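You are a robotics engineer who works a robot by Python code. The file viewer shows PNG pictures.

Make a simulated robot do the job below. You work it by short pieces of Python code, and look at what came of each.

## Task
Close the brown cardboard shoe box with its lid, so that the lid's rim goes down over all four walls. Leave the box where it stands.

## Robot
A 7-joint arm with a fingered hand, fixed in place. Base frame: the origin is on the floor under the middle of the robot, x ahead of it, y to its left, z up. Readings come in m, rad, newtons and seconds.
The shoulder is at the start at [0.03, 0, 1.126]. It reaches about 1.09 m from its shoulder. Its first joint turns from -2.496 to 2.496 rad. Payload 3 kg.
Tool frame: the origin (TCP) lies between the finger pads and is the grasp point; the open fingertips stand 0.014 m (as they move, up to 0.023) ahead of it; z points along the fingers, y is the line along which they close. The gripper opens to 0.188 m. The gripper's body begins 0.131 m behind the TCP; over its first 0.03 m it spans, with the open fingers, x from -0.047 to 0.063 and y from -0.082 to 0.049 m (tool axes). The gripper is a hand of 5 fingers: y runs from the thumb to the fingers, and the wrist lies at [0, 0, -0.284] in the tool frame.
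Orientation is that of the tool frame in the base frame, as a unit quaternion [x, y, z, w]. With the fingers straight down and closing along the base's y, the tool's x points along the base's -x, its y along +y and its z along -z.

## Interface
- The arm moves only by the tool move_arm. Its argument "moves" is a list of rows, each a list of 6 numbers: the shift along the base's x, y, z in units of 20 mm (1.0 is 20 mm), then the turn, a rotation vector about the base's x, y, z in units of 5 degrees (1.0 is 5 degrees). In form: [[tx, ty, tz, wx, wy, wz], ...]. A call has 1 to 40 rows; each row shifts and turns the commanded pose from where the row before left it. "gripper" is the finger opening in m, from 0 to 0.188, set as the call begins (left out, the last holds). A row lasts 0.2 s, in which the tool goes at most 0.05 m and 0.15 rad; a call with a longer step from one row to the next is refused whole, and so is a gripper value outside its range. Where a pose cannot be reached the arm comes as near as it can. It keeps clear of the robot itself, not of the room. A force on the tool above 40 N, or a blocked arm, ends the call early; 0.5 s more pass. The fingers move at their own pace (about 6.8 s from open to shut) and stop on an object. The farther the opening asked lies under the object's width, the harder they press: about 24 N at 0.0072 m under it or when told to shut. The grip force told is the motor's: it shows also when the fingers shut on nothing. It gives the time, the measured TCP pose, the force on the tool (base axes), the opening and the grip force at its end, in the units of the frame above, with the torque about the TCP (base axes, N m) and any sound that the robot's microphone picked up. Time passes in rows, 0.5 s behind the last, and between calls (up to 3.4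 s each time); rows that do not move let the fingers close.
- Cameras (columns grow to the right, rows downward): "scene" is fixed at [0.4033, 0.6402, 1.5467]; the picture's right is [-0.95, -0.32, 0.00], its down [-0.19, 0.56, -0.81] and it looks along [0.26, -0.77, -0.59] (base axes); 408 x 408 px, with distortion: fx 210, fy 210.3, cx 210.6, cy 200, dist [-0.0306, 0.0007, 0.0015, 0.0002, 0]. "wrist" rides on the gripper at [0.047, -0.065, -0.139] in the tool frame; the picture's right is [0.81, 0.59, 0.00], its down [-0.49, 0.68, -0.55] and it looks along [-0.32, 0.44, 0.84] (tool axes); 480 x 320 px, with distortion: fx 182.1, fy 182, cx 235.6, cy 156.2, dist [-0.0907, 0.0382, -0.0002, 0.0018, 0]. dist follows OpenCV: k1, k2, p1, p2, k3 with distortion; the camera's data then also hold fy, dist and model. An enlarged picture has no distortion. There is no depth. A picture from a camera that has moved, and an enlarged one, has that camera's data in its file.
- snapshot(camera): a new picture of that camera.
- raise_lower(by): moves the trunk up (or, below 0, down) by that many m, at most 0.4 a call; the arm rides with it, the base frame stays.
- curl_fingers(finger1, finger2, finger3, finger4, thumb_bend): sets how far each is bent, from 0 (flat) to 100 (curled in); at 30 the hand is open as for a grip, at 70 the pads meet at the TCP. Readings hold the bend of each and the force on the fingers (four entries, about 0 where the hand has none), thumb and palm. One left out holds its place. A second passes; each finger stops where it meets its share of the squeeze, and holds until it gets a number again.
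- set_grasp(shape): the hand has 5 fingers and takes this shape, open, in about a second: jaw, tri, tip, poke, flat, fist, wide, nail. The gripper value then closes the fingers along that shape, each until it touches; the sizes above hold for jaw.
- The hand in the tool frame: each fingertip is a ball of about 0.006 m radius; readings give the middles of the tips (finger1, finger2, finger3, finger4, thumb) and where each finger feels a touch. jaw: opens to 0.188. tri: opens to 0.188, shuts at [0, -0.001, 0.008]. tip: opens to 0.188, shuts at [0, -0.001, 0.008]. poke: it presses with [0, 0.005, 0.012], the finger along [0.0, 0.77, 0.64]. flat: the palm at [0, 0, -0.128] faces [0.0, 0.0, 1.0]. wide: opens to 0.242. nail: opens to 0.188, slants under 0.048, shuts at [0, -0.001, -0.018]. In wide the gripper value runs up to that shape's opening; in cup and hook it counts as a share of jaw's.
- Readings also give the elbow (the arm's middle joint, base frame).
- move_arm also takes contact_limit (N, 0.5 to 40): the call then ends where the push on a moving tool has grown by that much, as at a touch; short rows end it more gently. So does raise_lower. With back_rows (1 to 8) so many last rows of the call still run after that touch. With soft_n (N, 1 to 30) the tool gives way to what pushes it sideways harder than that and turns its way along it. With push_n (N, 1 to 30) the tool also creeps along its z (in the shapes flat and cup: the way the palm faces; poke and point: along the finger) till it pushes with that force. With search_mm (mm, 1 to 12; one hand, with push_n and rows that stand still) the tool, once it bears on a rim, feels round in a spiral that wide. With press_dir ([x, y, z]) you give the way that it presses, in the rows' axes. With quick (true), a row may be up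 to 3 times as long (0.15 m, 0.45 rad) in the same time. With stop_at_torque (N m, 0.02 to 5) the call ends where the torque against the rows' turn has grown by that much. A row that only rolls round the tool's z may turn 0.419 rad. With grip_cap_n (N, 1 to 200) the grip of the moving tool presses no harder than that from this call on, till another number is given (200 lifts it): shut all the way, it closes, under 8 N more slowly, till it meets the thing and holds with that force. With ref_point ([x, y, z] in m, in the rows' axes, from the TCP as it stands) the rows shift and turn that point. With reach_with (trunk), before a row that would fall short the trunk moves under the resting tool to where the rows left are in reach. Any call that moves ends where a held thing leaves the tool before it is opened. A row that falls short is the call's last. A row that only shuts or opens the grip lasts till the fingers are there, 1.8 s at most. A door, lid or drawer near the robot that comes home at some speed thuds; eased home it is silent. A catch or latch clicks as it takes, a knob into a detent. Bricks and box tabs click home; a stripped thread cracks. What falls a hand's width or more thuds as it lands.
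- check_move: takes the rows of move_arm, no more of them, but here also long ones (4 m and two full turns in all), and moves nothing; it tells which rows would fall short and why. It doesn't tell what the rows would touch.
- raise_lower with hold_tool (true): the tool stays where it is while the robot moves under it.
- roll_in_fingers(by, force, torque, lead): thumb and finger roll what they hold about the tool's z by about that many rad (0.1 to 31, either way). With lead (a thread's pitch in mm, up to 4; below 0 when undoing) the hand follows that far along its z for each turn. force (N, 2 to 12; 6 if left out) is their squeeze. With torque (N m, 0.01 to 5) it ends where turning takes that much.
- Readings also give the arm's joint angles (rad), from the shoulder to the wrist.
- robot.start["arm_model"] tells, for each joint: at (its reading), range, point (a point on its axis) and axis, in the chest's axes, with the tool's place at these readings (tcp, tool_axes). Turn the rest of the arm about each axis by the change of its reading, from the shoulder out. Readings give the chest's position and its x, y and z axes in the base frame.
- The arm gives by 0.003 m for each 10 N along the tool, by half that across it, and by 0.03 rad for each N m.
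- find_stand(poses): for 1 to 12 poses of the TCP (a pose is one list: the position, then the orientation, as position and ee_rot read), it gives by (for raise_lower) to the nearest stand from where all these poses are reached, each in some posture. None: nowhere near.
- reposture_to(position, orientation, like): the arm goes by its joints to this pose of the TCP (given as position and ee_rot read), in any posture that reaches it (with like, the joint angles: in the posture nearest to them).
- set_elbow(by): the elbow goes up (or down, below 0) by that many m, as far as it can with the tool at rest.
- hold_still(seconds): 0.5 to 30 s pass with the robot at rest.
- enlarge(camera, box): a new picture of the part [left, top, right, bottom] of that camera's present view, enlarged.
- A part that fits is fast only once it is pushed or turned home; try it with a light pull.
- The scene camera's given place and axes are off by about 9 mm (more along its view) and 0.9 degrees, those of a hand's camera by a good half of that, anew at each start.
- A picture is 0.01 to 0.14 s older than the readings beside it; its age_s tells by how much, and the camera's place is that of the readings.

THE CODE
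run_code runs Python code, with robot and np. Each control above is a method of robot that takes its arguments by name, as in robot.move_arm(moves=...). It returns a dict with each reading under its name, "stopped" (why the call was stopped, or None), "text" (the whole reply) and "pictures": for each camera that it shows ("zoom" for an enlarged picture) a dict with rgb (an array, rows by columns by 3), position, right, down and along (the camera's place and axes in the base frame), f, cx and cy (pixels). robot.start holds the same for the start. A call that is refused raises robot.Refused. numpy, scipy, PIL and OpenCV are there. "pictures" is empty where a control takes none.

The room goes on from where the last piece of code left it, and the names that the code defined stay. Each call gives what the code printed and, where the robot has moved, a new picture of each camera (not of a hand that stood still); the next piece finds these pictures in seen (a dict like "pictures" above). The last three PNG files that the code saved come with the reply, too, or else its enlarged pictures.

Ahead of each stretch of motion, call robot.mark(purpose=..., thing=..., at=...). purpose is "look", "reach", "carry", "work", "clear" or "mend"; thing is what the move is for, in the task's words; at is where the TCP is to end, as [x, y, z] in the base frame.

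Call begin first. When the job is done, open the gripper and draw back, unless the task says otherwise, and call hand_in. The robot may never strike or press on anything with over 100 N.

Request:
begin()

```text
The code runs in /workdir/runs/start0.
time: 0.0
position: [0.3899, 0.3616, 1.0247]
ee_rot: [0.0, 1.0, 0.0, 0.0]
contact_force: [-0.5, -0.4, -0.1]
ft_torque: [-0.01, 0.0, 0.02]
opening: 0.1879
finger_force: 0.1
shape: jaw
bend: [30.0, 30.0, 30.0, 30.0, 30.0]
finger forces: [0.0, 0.0, 0.0, 0.0, 0.0, 0.1]
fingertips: [[0.0952, -0.0305, 0.0083], [0.0592, 0.081, 0.0078], [-0.0589, 0.0809, 0.0082], [-0.0951, -0.031, 0.0074], [0.0, -0.0992, 0.0079]]
joint angles: [-0.693, 0.264, -0.087, 0.326, 0.143, 0.347, -0.826]
elbow: [0.2711, 0.2492, 1.4705]
trunk travel left (down, up): [-0.234, 0.256]
chest position: [-0.0004, -0.0011, 1.2117]
chest axes: [[1.0, -0.0002, 0.0], [0.0002, 1.0, 0.0], [0.0, 0.0, 1.0]]
at 0 s; pictures: scene, wrist
```

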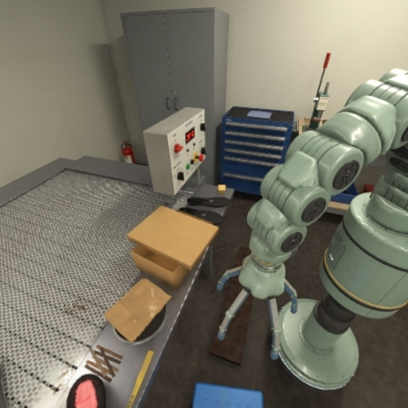

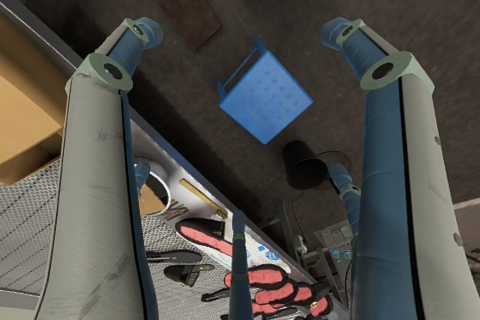

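```python
from PIL import Image
import cv2
print(robot.start.keys())
print(robot.start['arm_model'])
r=robot.enlarge(camera='scene', box=[100,180,240,320])
z=r['pictures']['zoom']; print({k:v for k,v in z.items() if k!='rgb'}, z['rgb'].shape)
Image.fromarray(z['rgb']).save('z1.png')
z1=z
r=robot.enlarge(camera='scene', box=[40,230,218,408])
Image.fromarray(r['pictures']['zoom']['rgb']).save('z2.png')
r=robot.enlarge(camera='wrist', box=[0,0,220,220])
Image.fromarray(r['pictures']['zoom']['rgb']).save('z3.png')
```

```text
dict_keys(['stopped', 'text', 'time', 'position', 'ee_rot', 'contact_force', 'ft_torque', 'opening', 'finger_force', 'shape', 'bend', 'finger forces', 'fingertips', 'joint angles', 'elbow', 'trunk travel left (down, up)', 'chest position', 'chest axes', 'pictures', 'arm_model'])
{'at': [-0.69202, 0.26354, -0.08779, 0.32585, 0.14242, 0.34802, -0.82519], 'range': [[-2.46091, 2.46091], [-0.41888, 0.64577], [-0.62832, 0.62832], [-0.29671, 0.64577], [-2.86234, 2.86234], [-0.68068, 0.68068], [-3.00197, 3.00197]], 'point': [[0.03, 0.0, -0.085], [0.0656, 0.0295, 0.1109], [0.1284, 0.0885, 0.196], [0.2716, 0.2525, 0.259], [0.3101, 0.2881, 0.2285], [0.3896, 0.3615, 0.0967], [0.3897, 0.3615, 0.0367]], 'axis': [[0.0, 0.0, -1.0], [-1.9145, 2.3097, 0.0], [1.0833, 0.8979, -1.4214], [-2.8955, 2.7156, -0.4913], [0.6353, 0.5864, -0.5026], [-2.035, 2.2042, -0.0003], [0.0001, 0.0, -1.0]], 'slides': [False, False, False, False, False, False, False], 'tcp': [0.3897, 0.3615, -0.1871], 'tool_axes': [[-1.0, 0.0, -0.0001], [0.0, 1.0, 0.0], [0.0001, 0.0, -1.0]]}
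{'position': array([0.4033, 0.6402, 1.5467]), 'right': array([-0.9481, -0.3179,  0.    ]), 'down': array([-0.1873,  0.5585, -0.8081]), 'along': array([ 0.2569, -0.7662, -0.5891]), 'f': 602.4, 'cx': 322.8, 'cy': 58.3, 'age_s': 0.081} (408, 408, 3)
at 0 s; pictures: z1.png, z2.png, z3.png
```

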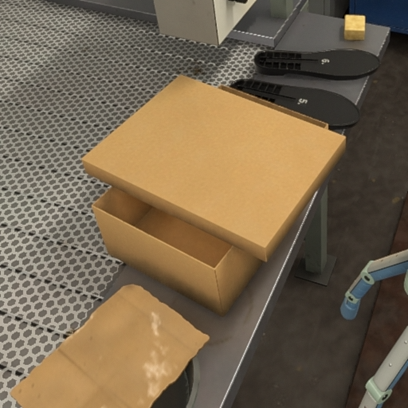

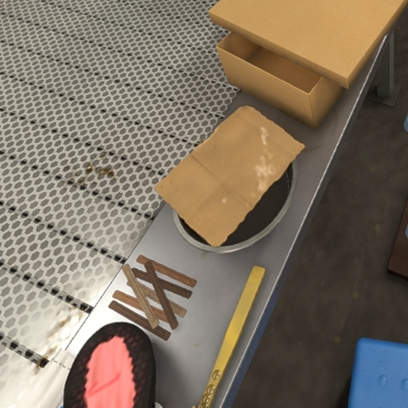

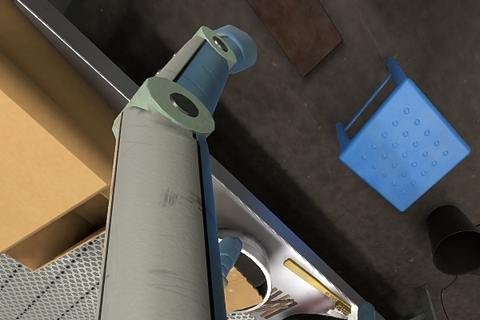

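```python
def zoom(cam, box, name=None, scale=2):
    r=robot.enlarge(camera=cam, box=box)
    z=r['pictures']['zoom']
    if name:
        im=Image.fromarray(z['rgb']); im=im.resize((im.width*scale, im.height*scale), Image.LANCZOS); im.save(name)
    return z
za=zoom('scene',[120,195,225,300],'za.png',3)
zb=zoom('wrist',[0,0,120,200],'zb.png',3)
print({k:v for k,v in za.items() if k!='rgb'}, za['rgb'].shape)
print({k:v for k,v in zb.items() if k!='rgb'}, zb['rgb'].shape)
for c in ['scene','wrist']:
    print({k:v for k,v in robot.start['pictures'][c].items() if k!='rgb'})
```

```text
{'position': array([0.4033, 0.6402, 1.5467]), 'right': array([-0.9481, -0.3179,  0.    ]), 'down': array([-0.1873,  0.5585, -0.8081]), 'along': array([ 0.2569, -0.7662, -0.5891]), 'f': 807.9, 'cx': 352.4, 'cy': 19.6, 'age_s': 0.081} (408, 408, 3)
{'position': array([0.3415, 0.2961, 1.1649]), 'right': array([-8.098e-01,  5.868e-01, -4.000e-04]), 'down': array([0.4916, 0.6788, 0.5455]), 'along': array([ 0.3203,  0.4415, -0.8382]), 'f': 274.9, 'cx': 396.8, 'cy': 249.7, 'age_s': 0.029} (320, 480, 3)
{'position': array([0.4033, 0.6402, 1.5467]), 'right': array([-0.9481, -0.3179,  0.    ]), 'down': array([-0.1873,  0.5585, -0.8081]), 'along': array([ 0.2569, -0.7662, -0.5891]), 'f': 210.0, 'cx': 210.6, 'cy': 200.0, 'fy': 210.3, 'dist': array([-0.0306,  0.0007,  0.0015,  0.0002,  0.    ]), 'model': 'radial', 'age_s': 0.081}
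{'position': array([0.3415, 0.2961, 1.1649]), 'right': array([-8.098e-01,  5.868e-01, -4.000e-04]), 'down': array([0.4916, 0.6788, 0.5455]), 'along': array([ 0.3203,  0.4415, -0.8382]), 'f': 182.1, 'cx': 235.6, 'cy': 156.2, 'fy': 182.0, 'dist': array([-0.0907,  0.0382, -0.0002,  0.0018,  0.    ]), 'model': 'radial', 'age_s': 0.029}
at 0 s; pictures: za.png, zb.png
```

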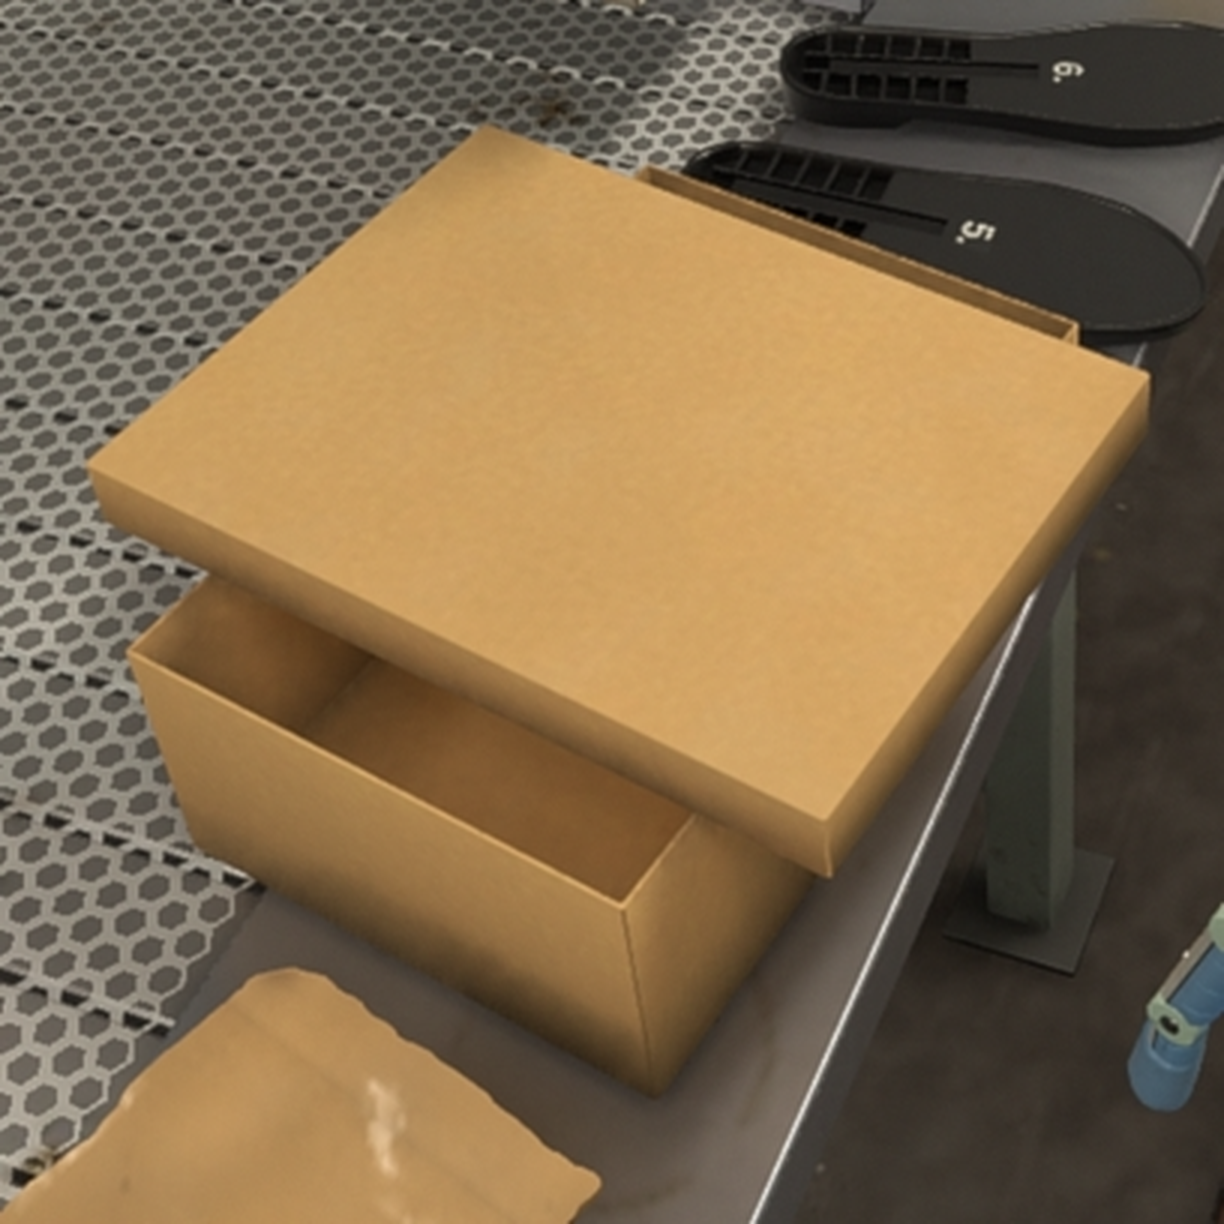

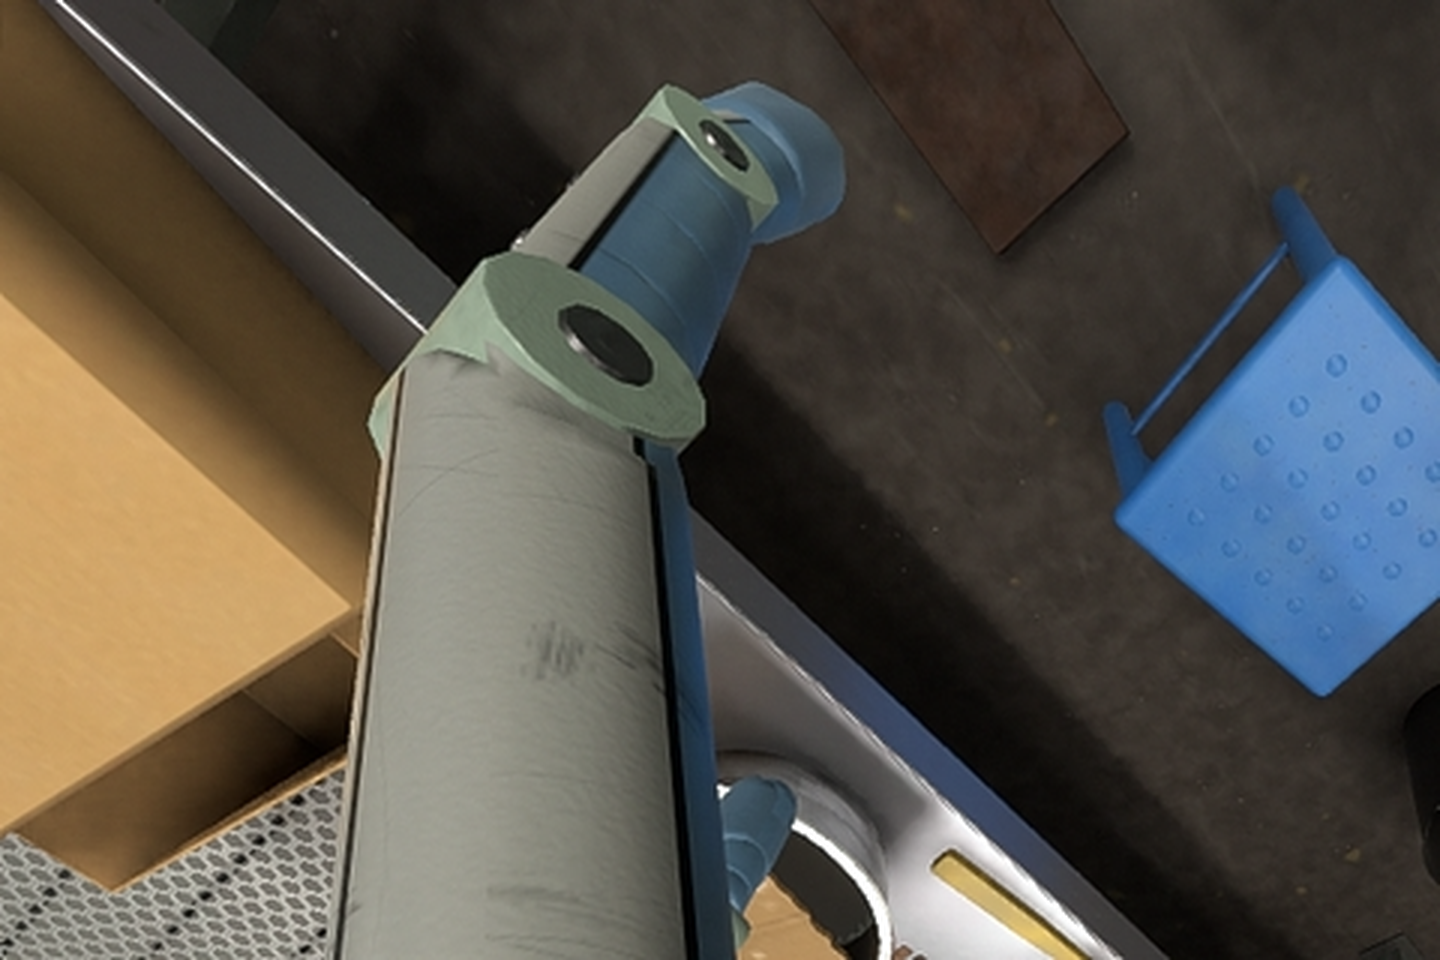

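```python
def ray(z,u,v,s=1):
    u=(u+0.5)/s-0.5; v=(v+0.5)/s-0.5
    if 'dist' in z:
        K=np.array([[z['f'],0,z['cx']],[0,z.get('fy',z['f']),z['cy']],[0,0,1]])
        x,y=cv2.undistortPoints(np.array([[[u,v]]],float),K,np.array(z['dist']))[0,0]
    else:
        x=(u-z['cx'])/z['f']; y=(v-z['cy'])/z['f']
    d=np.array(z['along'])+x*np.array(z['right'])+y*np.array(z['down'])
    return np.array(z['position']), d/np.linalg.norm(d)
def tri(*rs):
    A=np.zeros((3,3)); b=np.zeros(3)
    for p,d in rs:
        M=np.eye(3)-np.outer(d,d); A+=M; b+=M@p
    X=np.linalg.solve(A,b)
    return X,[np.linalg.norm(np.cross(X-p,d)) for p,d in rs]
def onz(r,h):
    p,d=r; return p+d*(h-p[2])/d[2]
np.set_printoptions(precision=4,suppress=True)
print(tri(ray(za,829,820,3),ray(zb,351,607,3)))
print(tri(ray(za,129,652,3),ray(zb,113,891,3)))
lid=[(489,124),(1148,373),(829,820),(87,463)]
box=[(648,167),(1077,325),(624,905),(129,652)]
for h in [0.85,0.88,0.9,0.92,0.95]:
    for nm,pts in (('lid',lid),('box',box)):
        P=np.array([onz(ray(za,u,v,3),h) for u,v in pts])
        E=np.roll(P,-1,0)-P
        print(h,nm,P.mean(0),np.linalg.norm(E,axis=1),np.degrees(np.arctan2(E[:,1],E[:,0])))
```

```text
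(array([0.6163, 0.225 , 0.9232]), [np.float64(3.3668219658996454e-05), np.float64(3.366821965897187e-05)])
(array([0.8818, 0.2179, 0.8908]), [np.float64(0.0010383673932126988), np.float64(0.0010383673932126878)])
0.85 lid [0.7936 0.0225 0.85  ] [0.3489 0.2484 0.3507 0.2501] [169.5545  80.8452 -10.1511 -99.5713]
0.85 box [0.7757 0.0513 0.85  ] [0.224  0.3205 0.2231 0.3213] [169.924   80.3728  -9.8753 -99.4685]
0.88 lid [0.7768 0.0491 0.88  ] [0.3339 0.2377 0.3356 0.2393] [169.5545  80.8452 -10.1511 -99.5713]
0.88 box [0.7597 0.0766 0.88  ] [0.2144 0.3067 0.2135 0.3075] [169.924   80.3728  -9.8753 -99.4685]
0.9 lid [0.7656 0.0668 0.9   ] [0.3239 0.2305 0.3255 0.2322] [169.5545  80.8452 -10.1511 -99.5713]
0.9 box [0.749  0.0935 0.9   ] [0.208  0.2975 0.2071 0.2983] [169.924   80.3728  -9.8753 -99.4685]
0.92 lid [0.7544 0.0846 0.92  ] [0.3139 0.2234 0.3155 0.225 ] [169.5545  80.8452 -10.1511 -99.5713]
0.92 box [0.7383 0.1104 0.92  ] [0.2015 0.2883 0.2007 0.289 ] [169.924   80.3728  -9.8753 -99.4685]
0.95 lid [0.7376 0.1112 0.95  ] [0.2988 0.2127 0.3004 0.2142] [169.5545  80.8452 -10.1511 -99.5713]
0.95 box [0.7223 0.1358 0.95  ] [0.1919 0.2745 0.1911 0.2752] [169.924   80.3728  -9.8753 -99.4685]
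at 0 s; pictures: none, as the robot has not moved
```

```python
zh=zoom('scene',[200,245,320,365],'zh.png',3)
for nm,(u,v),(u2,v2),h in [('C',(829,820),(829,876),0.923),('D',(87,463),(103,523),0.923),('B',(1148,373),(1146,425),0.923),('c',(624,905),(655,1098),0.893),('d',(129,652),(197,847),0.893)]:
    P=onz(ray(za,u,v,3),h)
    print(nm,P,tri((P,np.array([0,0,1.])),ray(za,u2,v2,3)))
print(robot.start['text'])
```

```text
C [0.6163 0.225  0.923 ] (array([0.617 , 0.2253, 0.8953]), [np.float64(0.0007716098825592369), np.float64(0.0007716098825592475)])
D [0.9254 0.1696 0.923 ] (array([0.9258, 0.1701, 0.893 ]), [np.float64(0.0006226026755416903), np.float64(0.0006226026755416958)])
B [0.581  0.0055 0.923 ] (array([0.5811, 0.0055, 0.8962]), [np.float64(8.434946600470888e-05), np.float64(8.434946600469141e-05)])
c [0.6746 0.254  0.893 ] (array([0.675 , 0.2543, 0.7859]), [np.float64(0.00044780980983949323), np.float64(0.00044780980983930886)])
d [0.8809 0.2181 0.893 ] (array([0.8807, 0.2179, 0.7842]), [np.float64(0.00027275892800432964), np.float64(0.00027275892800430925)])
time: 0.0
position: [0.3899, 0.3616, 1.0247]
ee_rot: [0.0, 1.0, 0.0, 0.0]
contact_force: [-0.5, -0.4, -0.1]
ft_torque: [-0.01, 0.0, 0.02]
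opening: 0.1879
finger_force: 0.1
shape: jaw
bend: [30.0, 30.0, 30.0, 30.0, 30.0]
finger forces: [0.0, 0.0, 0.0, 0.0, 0.0, 0.1]
fingertips: [[0.0952, -0.0305, 0.0083], [0.0592, 0.081, 0.0078], [-0.0589, 0.0809, 0.0082], [-0.0951, -0.031, 0.0074], [0.0, -0.0992, 0.0079]]
joint angles: [-0.693, 0.264, -0.087, 0.326, 0.143, 0.347, -0.826]
elbow: [0.2711, 0.2492, 1.4705]
trunk travel left (down, up): [-0.234, 0.256]
chest position: [-0.0004, -0.0011, 1.2117]
chest axes: [[1.0, -0.0002, 0.0], [0.0002, 1.0, 0.0], [0.0, 0.0, 1.0]]
at 0 s; pictures: zh.png
```

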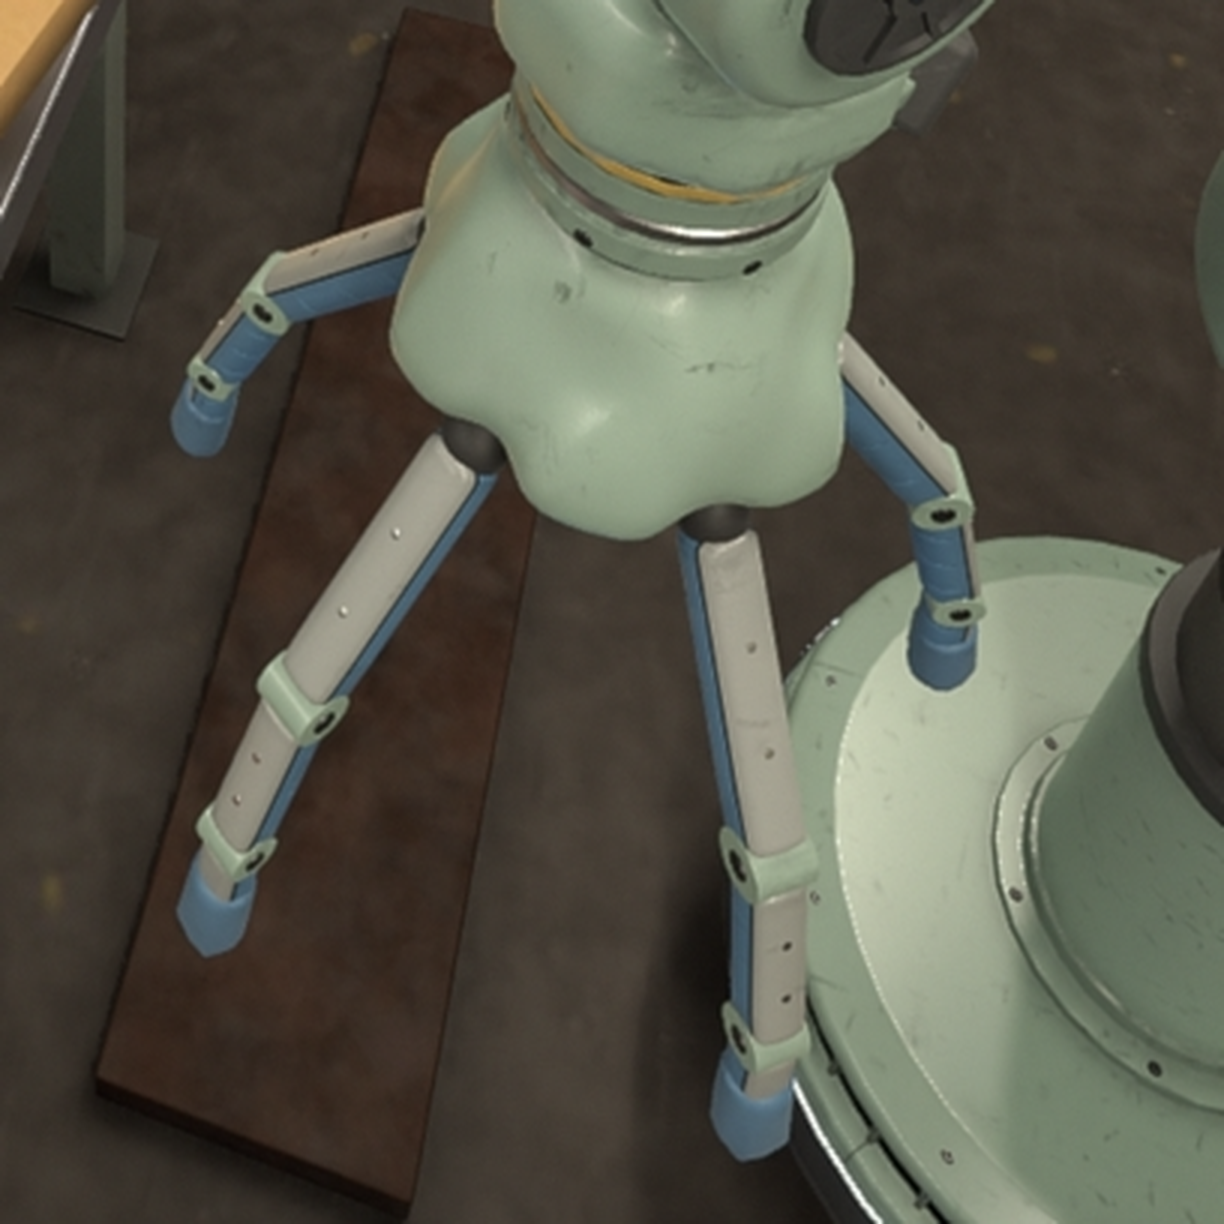

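```python
from scipy.spatial.transform import Rotation as Rot
p0=np.array(robot.start['position'])
def onplane(r,P,n):
    p,d=r; return p+d*((P-p)@n)/(d@n)
for nm,dv,pts in [('f4',np.array([0.951,-0.309,0]),[(420,230),(263,313),(205,382),(199,435),(197,455)]),('f1',np.array([-0.951,-0.309,0]),[(845,360),(943,516),(960,614),(943,665),(943,688)])]:
    n=np.cross(dv,[0,0,1])
    for u,v in pts:
        X=onplane(ray(zh,u,v,3),p0,n)-p0
        print(nm,round(X@dv,4),round(-X[2],4))
R0=Rot.from_quat([0,1,0,0])
def Rz(deg): return Rot.from_euler('z',deg,degrees=True)
for yaw in [-190,-100,-10,80,170]:
    q=(Rz(yaw)*R0).as_quat()
    tgt=np.array([0.753,0.087,0.91])
    d=(tgt-p0)/0.02
    print(yaw, robot.check_move(moves=[[*d,0,0,yaw/5]])['text'])
```

```text
f4 0.0408 -0.1299
f4 0.0789 -0.065
f4 0.095 -0.0199
f4 0.0961 0.0064
f4 0.0965 0.0167
f1 0.0567 -0.1187
f1 0.0924 -0.0567
f1 0.107 -0.012
f1 0.1088 0.0133
f1 0.1116 0.0252
-190 would fall short: row 1 (row 1: the arm can't take that pose from this posture; short by 0.114 m and 0.803 rad; no clear posture reaches the last pose from here; it does with the tool turned by [-0.052, -0.262, 0.0] rad about the base axes; with reach_with the robot looks for a place from which the rows are in reach)
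fingertips at the last pose, as now bent (base frame): [[0.852, 0.101, 0.901], [0.797, -0.003, 0.901], [0.681, 0.017, 0.901], [0.665, 0.134, 0.901], [0.77, 0.185, 0.901]]
-100 would fall short: row 1 (row 1: the arm can't take that pose from this posture; short by 0.111 m and 0.419 rad; no clear posture reaches the last pose from here; it does with the tool turned by [-0.052, -0.262, 0.0] rad about the base axes; with reach_with the robot looks for a place from which the rows are in reach)
fingertips at the last pose, as now bent (base frame): [[0.739, 0.186, 0.901], [0.843, 0.131, 0.901], [0.822, 0.015, 0.901], [0.706, -0.001, 0.901], [0.654, 0.104, 0.901]]
-10 would fall short: row 1 (row 1: the arm can't take that pose from this posture; short by 0.112 m and 0.035 rad; no clear posture reaches the last pose from here; it does with the tool turned by [-0.052, -0.262, 0.0] rad about the base axes; with reach_with the robot looks for a place from which the rows are in reach)
fingertips at the last pose, as now bent (base frame): [[0.654, 0.073, 0.901], [0.709, 0.177, 0.901], [0.825, 0.156, 0.901], [0.841, 0.04, 0.901], [0.735, -0.012, 0.901]]
80 would fall short: row 1 (row 1: the arm can't take that pose from this posture; short by 0.112 m and 0.332 rad; no clear posture reaches the last pose from here; it does with the tool turned by [-0.052, -0.262, 0.0] rad about the base axes; with reach_with the robot looks for a place from which the rows are in reach)
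fingertips at the last pose, as now bent (base frame): [[0.767, -0.012, 0.901], [0.663, 0.043, 0.901], [0.683, 0.159, 0.901], [0.8, 0.175, 0.901], [0.851, 0.07, 0.901]]
170 would fall short: row 1 (row 1: joint 7 at its end (1 is at the shoulder); short by 0.164 m and 1.047 rad; no clear posture reaches the last pose from here; it does with the tool turned by [-0.052, -0.262, 0.0] rad about the base axes; with reach_with the robot looks for a place from which the rows are in reach)
fingertips at the last pose, as now bent (base frame): [[0.852, 0.101, 0.901], [0.797, -0.003, 0.901], [0.681, 0.017, 0.901], [0.665, 0.134, 0.901], [0.77, 0.185, 0.901]]
at 0 s; pictures: scene, wrist
```

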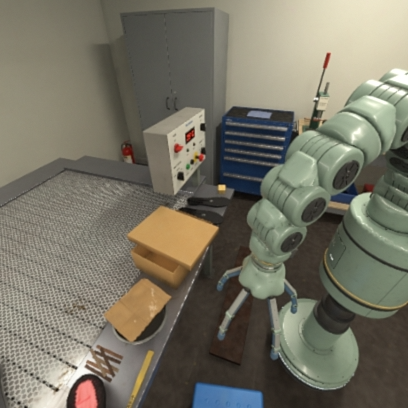

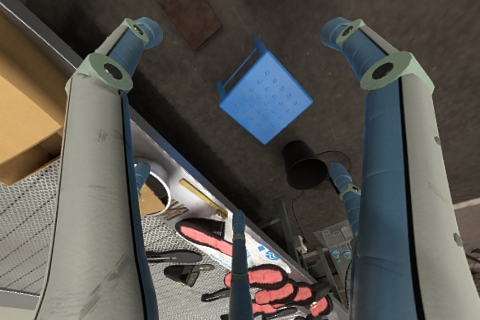

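```python
for x in [0.65,0.68,0.70,0.72,0.74,0.753]:
    for yaw in [-100,-10,80]:
        q=(Rz(yaw)*R0).as_quat()
        r=robot.find_stand(poses=[[x,0.09,0.91,*q]])
        print(x,yaw,r['text'][:300])
am=robot.start['arm_model']
at=np.array(am['at']); rng=np.array(am['range']); PT=np.array(am['point']); AX=np.array(am['axis'])
print(np.linalg.norm(AX,axis=1))
def fk(q):
    R=np.eye(3); t=np.zeros(3)
    for i in range(7):
        Ri=Rot.from_rotvec(AX[i]*(q[i]-at[i])).as_matrix()
        ti=PT[i]-Ri@PT[i]
        t=R@ti+t; R=R@Ri
    return R@np.array(am['tcp'])+t, R@np.array(am['tool_axes']).T
from scipy.optimize import minimize, least_squares
for tilt in [0,5,10,15,20,30]:
    zd=np.array([np.sin(np.radians(tilt)),0,-np.cos(np.radians(tilt))])
    best=None
    for k in range(6):
        q0=np.clip(at*np.array([0,1,0,1,0,1,0])+np.random.randn(7)*0.1,rng[:,0],rng[:,1])
        res=minimize(lambda q:-fk(q)[0][0],q0,bounds=rng,constraints=[{'type':'eq','fun':lambda q:np.r_[(fk(q)[1][:,2]-zd)[:2],fk(q)[0][1]]}],method='SLSQP')
        if res.success and fk(res.x)[1][2,2]<0 and (best is None or res.fun<best.fun): best=res
    print(tilt,fk(best.x)[0]+[0,0,1.2117],best.x)
```

```text
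0.65 -100 by: 0.0
0.65 -10 by: 0.0
0.65 80 by: 0.0
0.68 -100 by: None
0.68 -10 by: None
0.68 80 by: None
0.7 -100 by: None
0.7 -10 by: None
0.7 80 by: None
0.72 -100 by: None
0.72 -10 by: None
0.72 80 by: None
0.74 -100 by: None
0.74 -10 by: None
0.74 80 by: None
0.753 -100 by: None
0.753 -10 by: None
0.753 80 by: None
[1. 3. 2. 4. 1. 3. 1.]
0 [0.643  0.     1.0389] [ 0.0304  0.4169 -0.0153  0.0139  0.0099  0.6117  0.2245]
5 [ 0.6678 -0.      1.0398] [ 0.0304  0.417  -0.0153  0.014   0.0098  0.5824  0.0557]
10 [0.6923 0.     1.0432] [ 0.0309  0.4168 -0.0156  0.0141  0.0099  0.5533  0.1207]
15 [0.7165 0.     1.0485] [ 0.0306  0.4169 -0.0155  0.014   0.0097  0.5243  0.1015]
20 [0.7401 0.     1.0559] [ 0.0308  0.4169 -0.0156  0.014   0.0096  0.4952  0.211 ]
30 [ 0.7849 -0.      1.0769] [ 0.0308  0.4169 -0.0156  0.0139  0.0093  0.437   0.068 ]
at 0 s; pictures: scene, wrist
```

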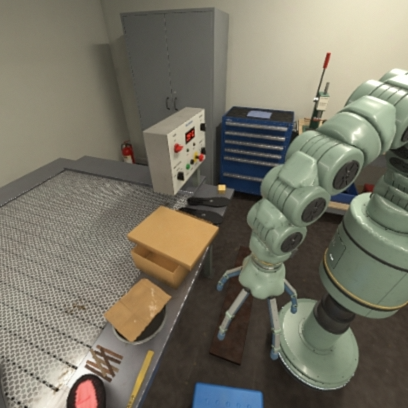

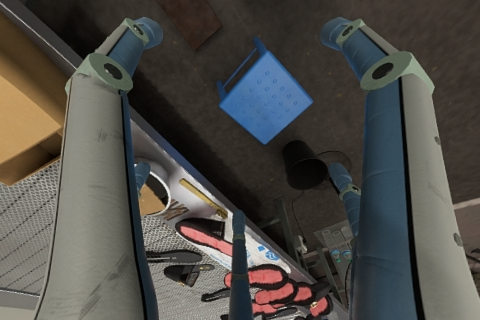

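```python
import time
def Ry(deg): return Rot.from_euler('y',deg,degrees=True)
def Rx(deg): return Rot.from_euler('x',deg,degrees=True)
t0=time.time()
for tilt in [0,8,12,16,20]:
    q=(Ry(-tilt)*Rz(-90)*R0).as_quat()
    out=[]
    for x in np.arange(0.64,0.80,0.01):
        if x<0.64+0.284*np.sin(np.radians(tilt))-0.005: continue
        r=robot.find_stand(poses=[[x,0.0,0.91,*q]])
        out.append((round(float(x),2),r['by']))
        if r['by'] is None: break
    print(tilt,out,time.time()-t0)
```

```text
0 [(0.64, 0.0), (0.65, 0.0), (0.66, 0.0), (0.67, 0.0), (0.68, 0.0), (0.69, None)] 0.7246201038360596
8 [(0.68, 0.0), (0.69, 0.0), (0.7, 0.0), (0.71, 0.0), (0.72, 0.0), (0.73, None)] 1.5111684799194336
12 [(0.7, 0.0), (0.71, 0.0), (0.72, 0.0), (0.73, 0.0), (0.74, 0.0), (0.75, 0.0), (0.76, None)] 2.3785836696624756
16 [(0.72, 0.0), (0.73, 0.0), (0.74, 0.0), (0.75, 0.0), (0.76, 0.0), (0.77, 0.0), (0.78, None)] 3.1160809993743896
20 [(0.74, 0.0), (0.75, 0.0), (0.76, 0.0), (0.77, 0.0), (0.78, 0.0), (0.79, 0.0), (0.8, None)] 4.071070671081543
at 0 s; pictures: scene, wrist
```

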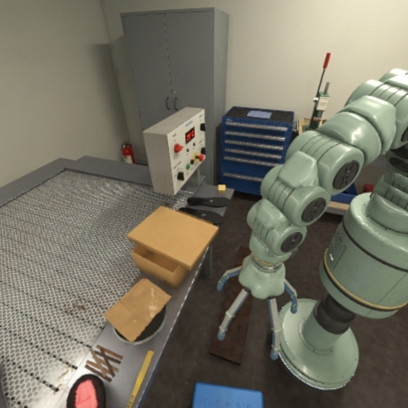

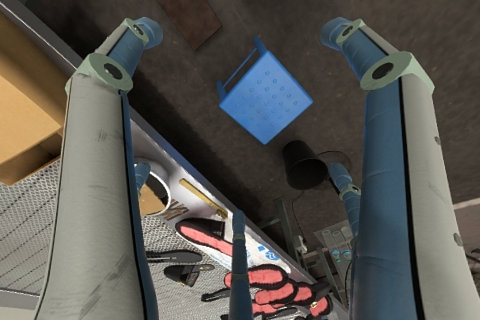

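```python
def rows_between(pa,Ra,pb,Rb,n):
    d=(np.array(pb)-np.array(pa))/n/0.02
    w=np.degrees((Rb*Ra.inv()).as_rotvec())/n/5
    return [[*map(float,d),*map(float,w)] for _ in range(n)]
for tilt in [0,10]:
  for zz in [0.91,1.0]:
    Rt=Ry(-tilt)*Rz(-90)*R0
    rows=rows_between(p0,R0,[0.6,0,zz],Rt,1)+rows_between([0.6,0,zz],Rt,[0.8,0,zz],Rt,40)[:39]
    r=robot.check_move(moves=rows)
    print(tilt,zz,r['text'][:700]); 
print(r.keys())
```

```text
0 0.91 would fall short: row 19, 20, 21, 22, 23, 24, 25, 26, 27, 28, 29, 30, 31, 32, 33, 34, 35, 36, 37, 38, 39, 40 (row 19: the arm can't take that pose from this posture; short by 0.007 m and 0.0 rad; no clear posture reaches the last pose from here; it does with the tool turned by [0.0, -0.524, 0.0] rad about the base axes; with reach_with the robot looks for a place from which the rows are in reach)
fingertips at the last pose, as now bent (base frame): [[0.764, 0.095, 0.901], [0.876, 0.059, 0.901], [0.876, -0.059, 0.901], [0.764, -0.095, 0.901], [0.695, 0.0, 0.901]]
0 1.0 would fall short: row 18, 19, 20, 21, 22, 23, 24, 25, 26, 27, 28, 29, 30, 31, 32, 33, 34, 35, 36, 37, 38, 39, 40 (row 18: the arm can't take that pose from this posture; short by 0.005 m and 0.0 rad; no clear posture reaches the last pose from here; it does with the tool turned by [0.0, -0.524, 0.0] rad about the base axes; with reach_with the robot looks for a place from which the rows are in reach)
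fingertips at the last pose, as now bent (base frame): [[0.764, 0.095, 0.991], [0.876, 0.059, 0.991], [0.876, -0.059, 0.991], [0.764, -0.095, 0.991], [0.695, 0.0, 0.991]]
10 0.91 would fall short: row 30, 31, 32, 33, 34, 35, 36, 37, 38, 39, 40 (row 30: the arm can't take that pose from this posture; short by 0.006 m and 0.0 rad; no clear posture reaches the last pose from here; it does with the tool turned by [0.0, -0.262, 0.0] rad about the base axes; with reach_with the robot looks for a place from which the rows are in reach)
fingertips at the last pose, as now bent (base frame): [[0.766, 0.095, 0.896], [0.876, 0.059, 0.915], [0.876, -0.059, 0.915], [0.766, -0.095, 0.896], [0.698, 0.0, 0.884]]
10 1.0 would fall short: row 30, 31, 32, 33, 34, 35, 36, 37, 38, 39, 40 (row 30: the arm can't take that pose from this posture; short by 0.008 m and 0.0 rad; no clear posture reaches the last pose from here; it does with the tool turned by [0.0, -0.262, 0.0] rad about the base axes; with reach_with the robot looks for a place from which the rows are in reach)
fingertips at the last pose, as now bent (base frame): [[0.766, 0.095, 0.986], [0.876, 0.059, 1.005], [0.876, -0.059, 1.005], [0.766, -0.095, 0.986], [0.698, 0.0, 0.974]]
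dict_keys(['stopped', 'text', 'would fall short', 'fingertips at the last pose, as now bent (base frame)', 'pictures'])
at 0 s; pictures: scene, wrist
```

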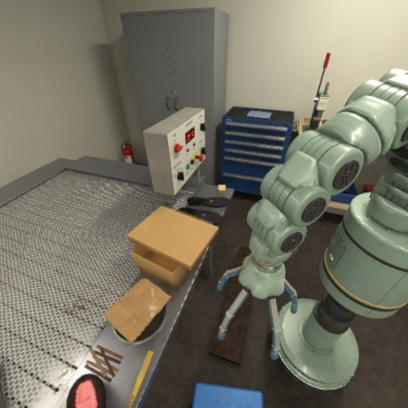

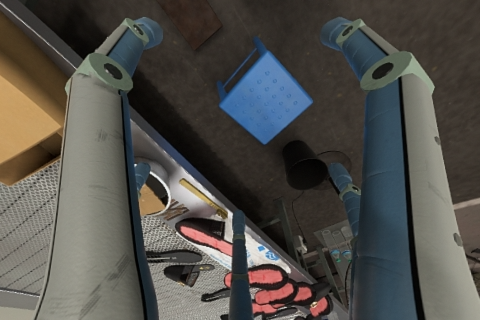

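```python
robot.mark(purpose='reach',thing='lid of the shoe box',at=[0.72,0.093,0.91])
r=robot.set_grasp(shape='wide')
print(r['text'])
zh2=zoom('scene',[200,245,320,365],'zh.png',3)
```

```text
time: 0.9
position: [0.3898, 0.3617, 1.0247]
ee_rot: [0.0, 1.0, 0.0, 0.0]
contact_force: [-0.6, 0.0, 0.0]
ft_torque: [-0.01, 0.03, 0.01]
opening: 0.2402
finger_force: 0.0
shape: wide
bend: [11.0, 12.0, 12.0, 11.0, 0.0]
finger forces: [0.0, 0.1, 0.0, 0.0, 0.1, 0.0]
fingertips: [[0.122, -0.0393, -0.0099], [0.075, 0.1026, -0.0092], [-0.0747, 0.1028, -0.0093], [-0.122, -0.04, -0.0102], [0.0002, -0.1267, -0.0125]]
joint angles: [-0.693, 0.264, -0.087, 0.326, 0.143, 0.347, -0.826]
elbow: [0.2726, 0.2534, 1.4702]
trunk travel left (down, up): [-0.234, 0.256]
chest position: [-0.0004, -0.0011, 1.2117]
chest axes: [[1.0, 0.0, 0.0], [0.0, 1.0, 0.0], [0.0, 0.0, 1.0]]
at 1 s; pictures: scene, wrist, zh.png
```

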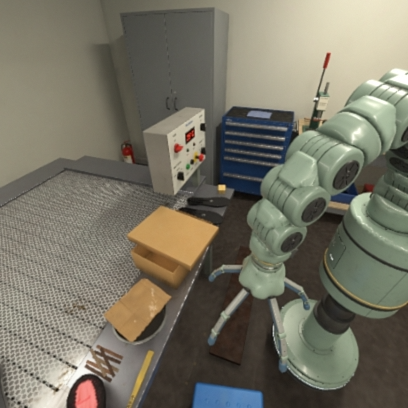

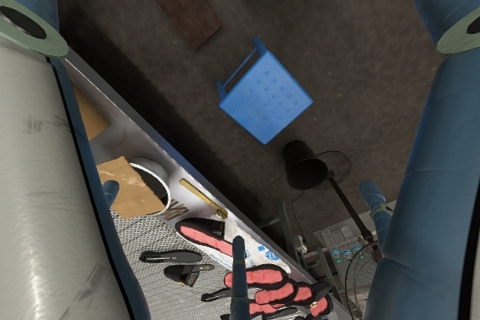

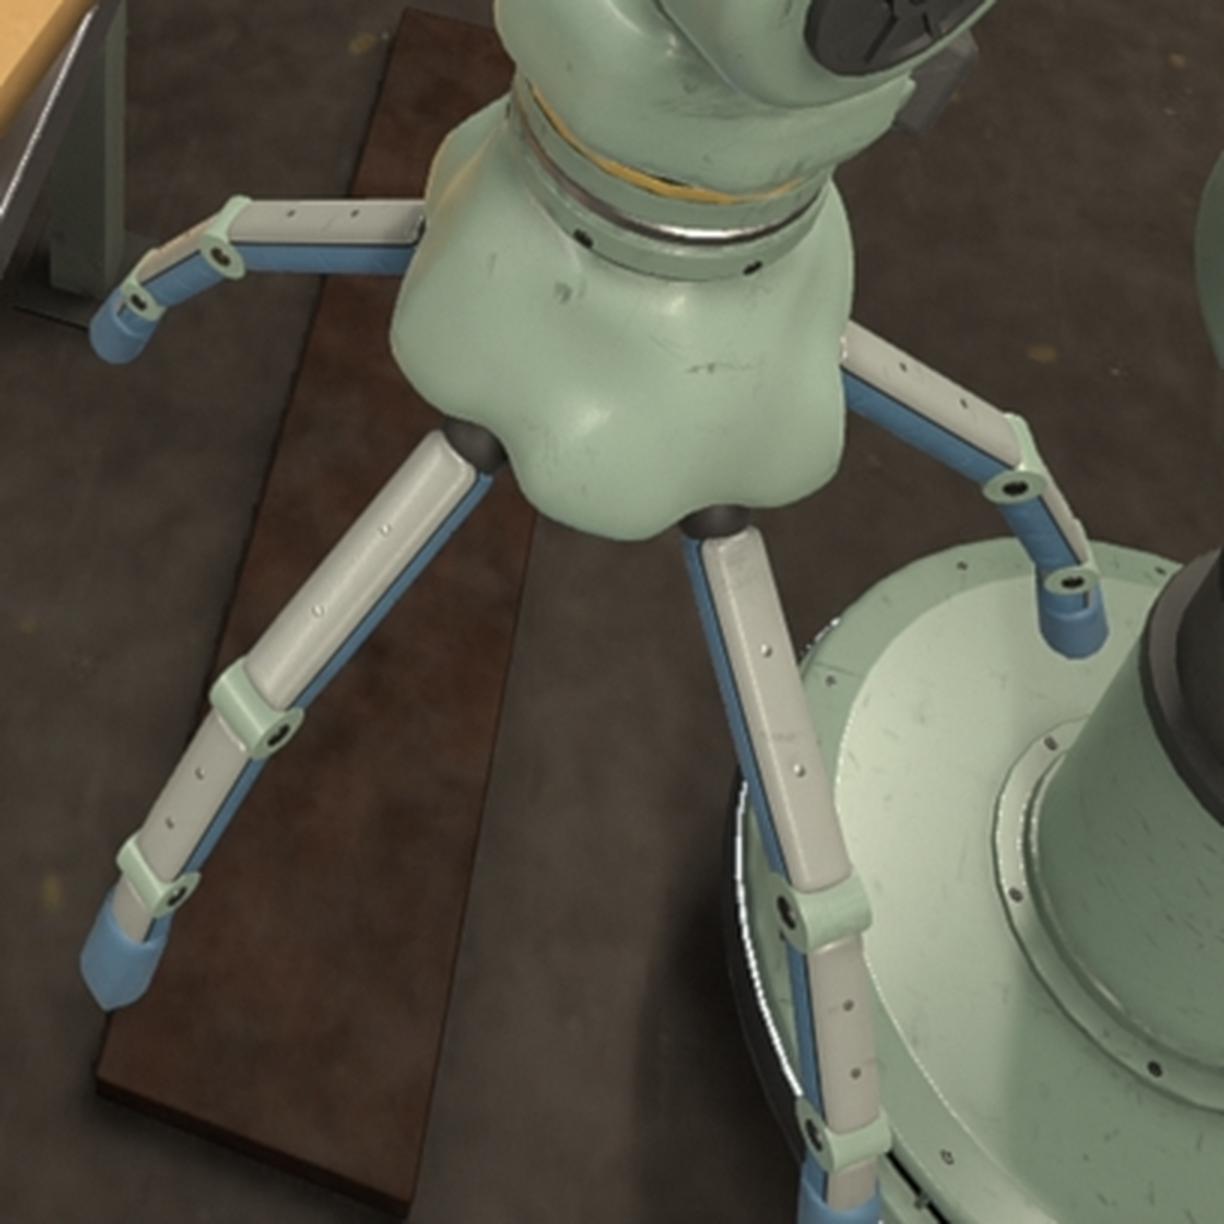

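```python
cur={'p':np.array(r['position']),'R':Rot.from_quat(r['ee_rot'])}
def upd(r):
    cur['p']=np.array(r['position']); cur['R']=Rot.from_quat(r['ee_rot']); cur['r']=r
def rows_from(poses,start=None):
    p,R=start if start else (cur['p'],cur['R'])
    rows=[]
    for pb,Rb in poses:
        rows+=rows_between(p,R,pb,Rb,1); p,R=np.array(pb),Rb
    return rows
def ease(n):
    t=np.arange(1,n+1)/n
    return 0.5*t+0.5*(3*t**2-2*t**3)
def line(pa,Ra,pb,Rb,n):
    w=(Rb*Ra.inv()).as_rotvec()
    return [(np.array(pa)+(np.array(pb)-np.array(pa))*s,Rot.from_rotvec(w*s)*Ra) for s in ease(n)]
yawL=-9.8
Rg=Rz(yawL)*Ry(-5)*Rz(-54)*R0
rows=rows_from(line(cur['p'],cur['R'],[0.58,0.16,1.015],Rg,12))
print(robot.check_move(moves=rows)['text'])
r=robot.move_arm(moves=rows); upd(r); print(r['text'])
w1=r['pictures']['wrist']
Image.fromarray(w1['rgb']).resize((1440,960),Image.LANCZOS).save('w1.png')
```

```text
every row is in reach
fingertips at the last pose, as now bent (base frame): [[0.489, 0.252, 1.015], [0.638, 0.273, 1.027], [0.704, 0.138, 1.034], [0.597, 0.033, 1.028], [0.465, 0.104, 1.018]]
time: 3.8
position: [0.5791, 0.1578, 1.0139]
ee_rot: [0.527, 0.849, 0.017, 0.041]
contact_force: [0.2, 0.4, 0.0]
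ft_torque: [0.0, 0.0, -0.01]
opening: 0.2412
finger_force: 0.1
shape: wide
bend: [11.0, 12.0, 12.0, 11.0, 0.0]
finger forces: [0.0, 0.1, 0.1, 0.1, 0.0, 0.0]
fingertips: [[0.122, -0.0393, -0.0099], [0.075, 0.1026, -0.0092], [-0.0747, 0.1028, -0.0093], [-0.122, -0.04, -0.0102], [0.0002, -0.1267, -0.0125]]
joint angles: [-0.236, 0.311, -0.058, 0.269, 0.03, 0.353, -0.143]
elbow: [0.3873, 0.115, 1.4448]
joints allow a turn about the tool's z of: [3.142, -2.793]
trunk travel left (down, up): [-0.234, 0.256]
chest position: [-0.0002, -0.001, 1.2117]
chest axes: [[1.0, 0.0, -0.0002], [0.0, 1.0, -0.0001], [0.0002, 0.0001, 1.0]]
Traceback (most recent call last):
  File "code10", line 22, in <module>
    w1=r['pictures']['wrist']
       ~~~~~~~~~~~~~^^^^^^^^^
KeyError: 'wrist'
at 4 s; pictures: scene, wrist
```

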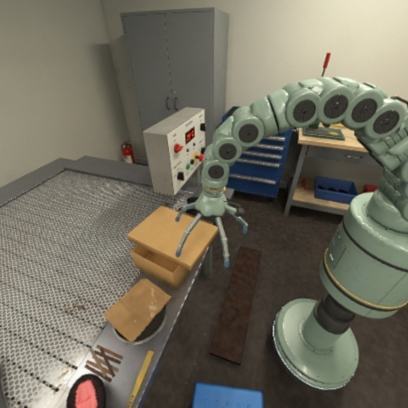

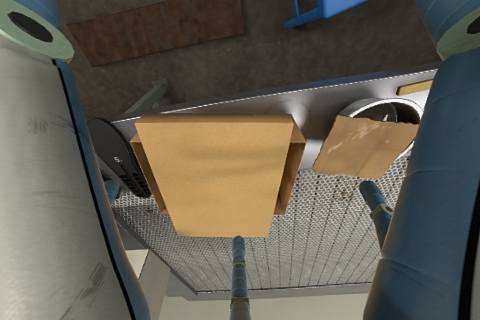

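```python
w1=seen['wrist']
zw=zoom('wrist',[115,105,325,245],'zw.png',3)
print({k:v for k,v in zw.items() if k!='rgb'}, zw['rgb'].shape)
zs=zoom('scene',[160,175,260,275],'zs.png',3)
r=robot.snapshot(camera='wrist'); print(r['text'])
```

```text
{'position': array([0.4889, 0.1756, 1.145 ]), 'right': array([ 0.1686,  0.9857, -0.0002]), 'down': array([ 0.7745, -0.1324,  0.6186]), 'along': array([ 0.6096, -0.1045, -0.7857]), 'f': 396.6, 'cx': 277.6, 'cy': 116.3, 'age_s': 0.042} (320, 480, 3)
taken
at 4 s; pictures: zw.png, zs.png
```

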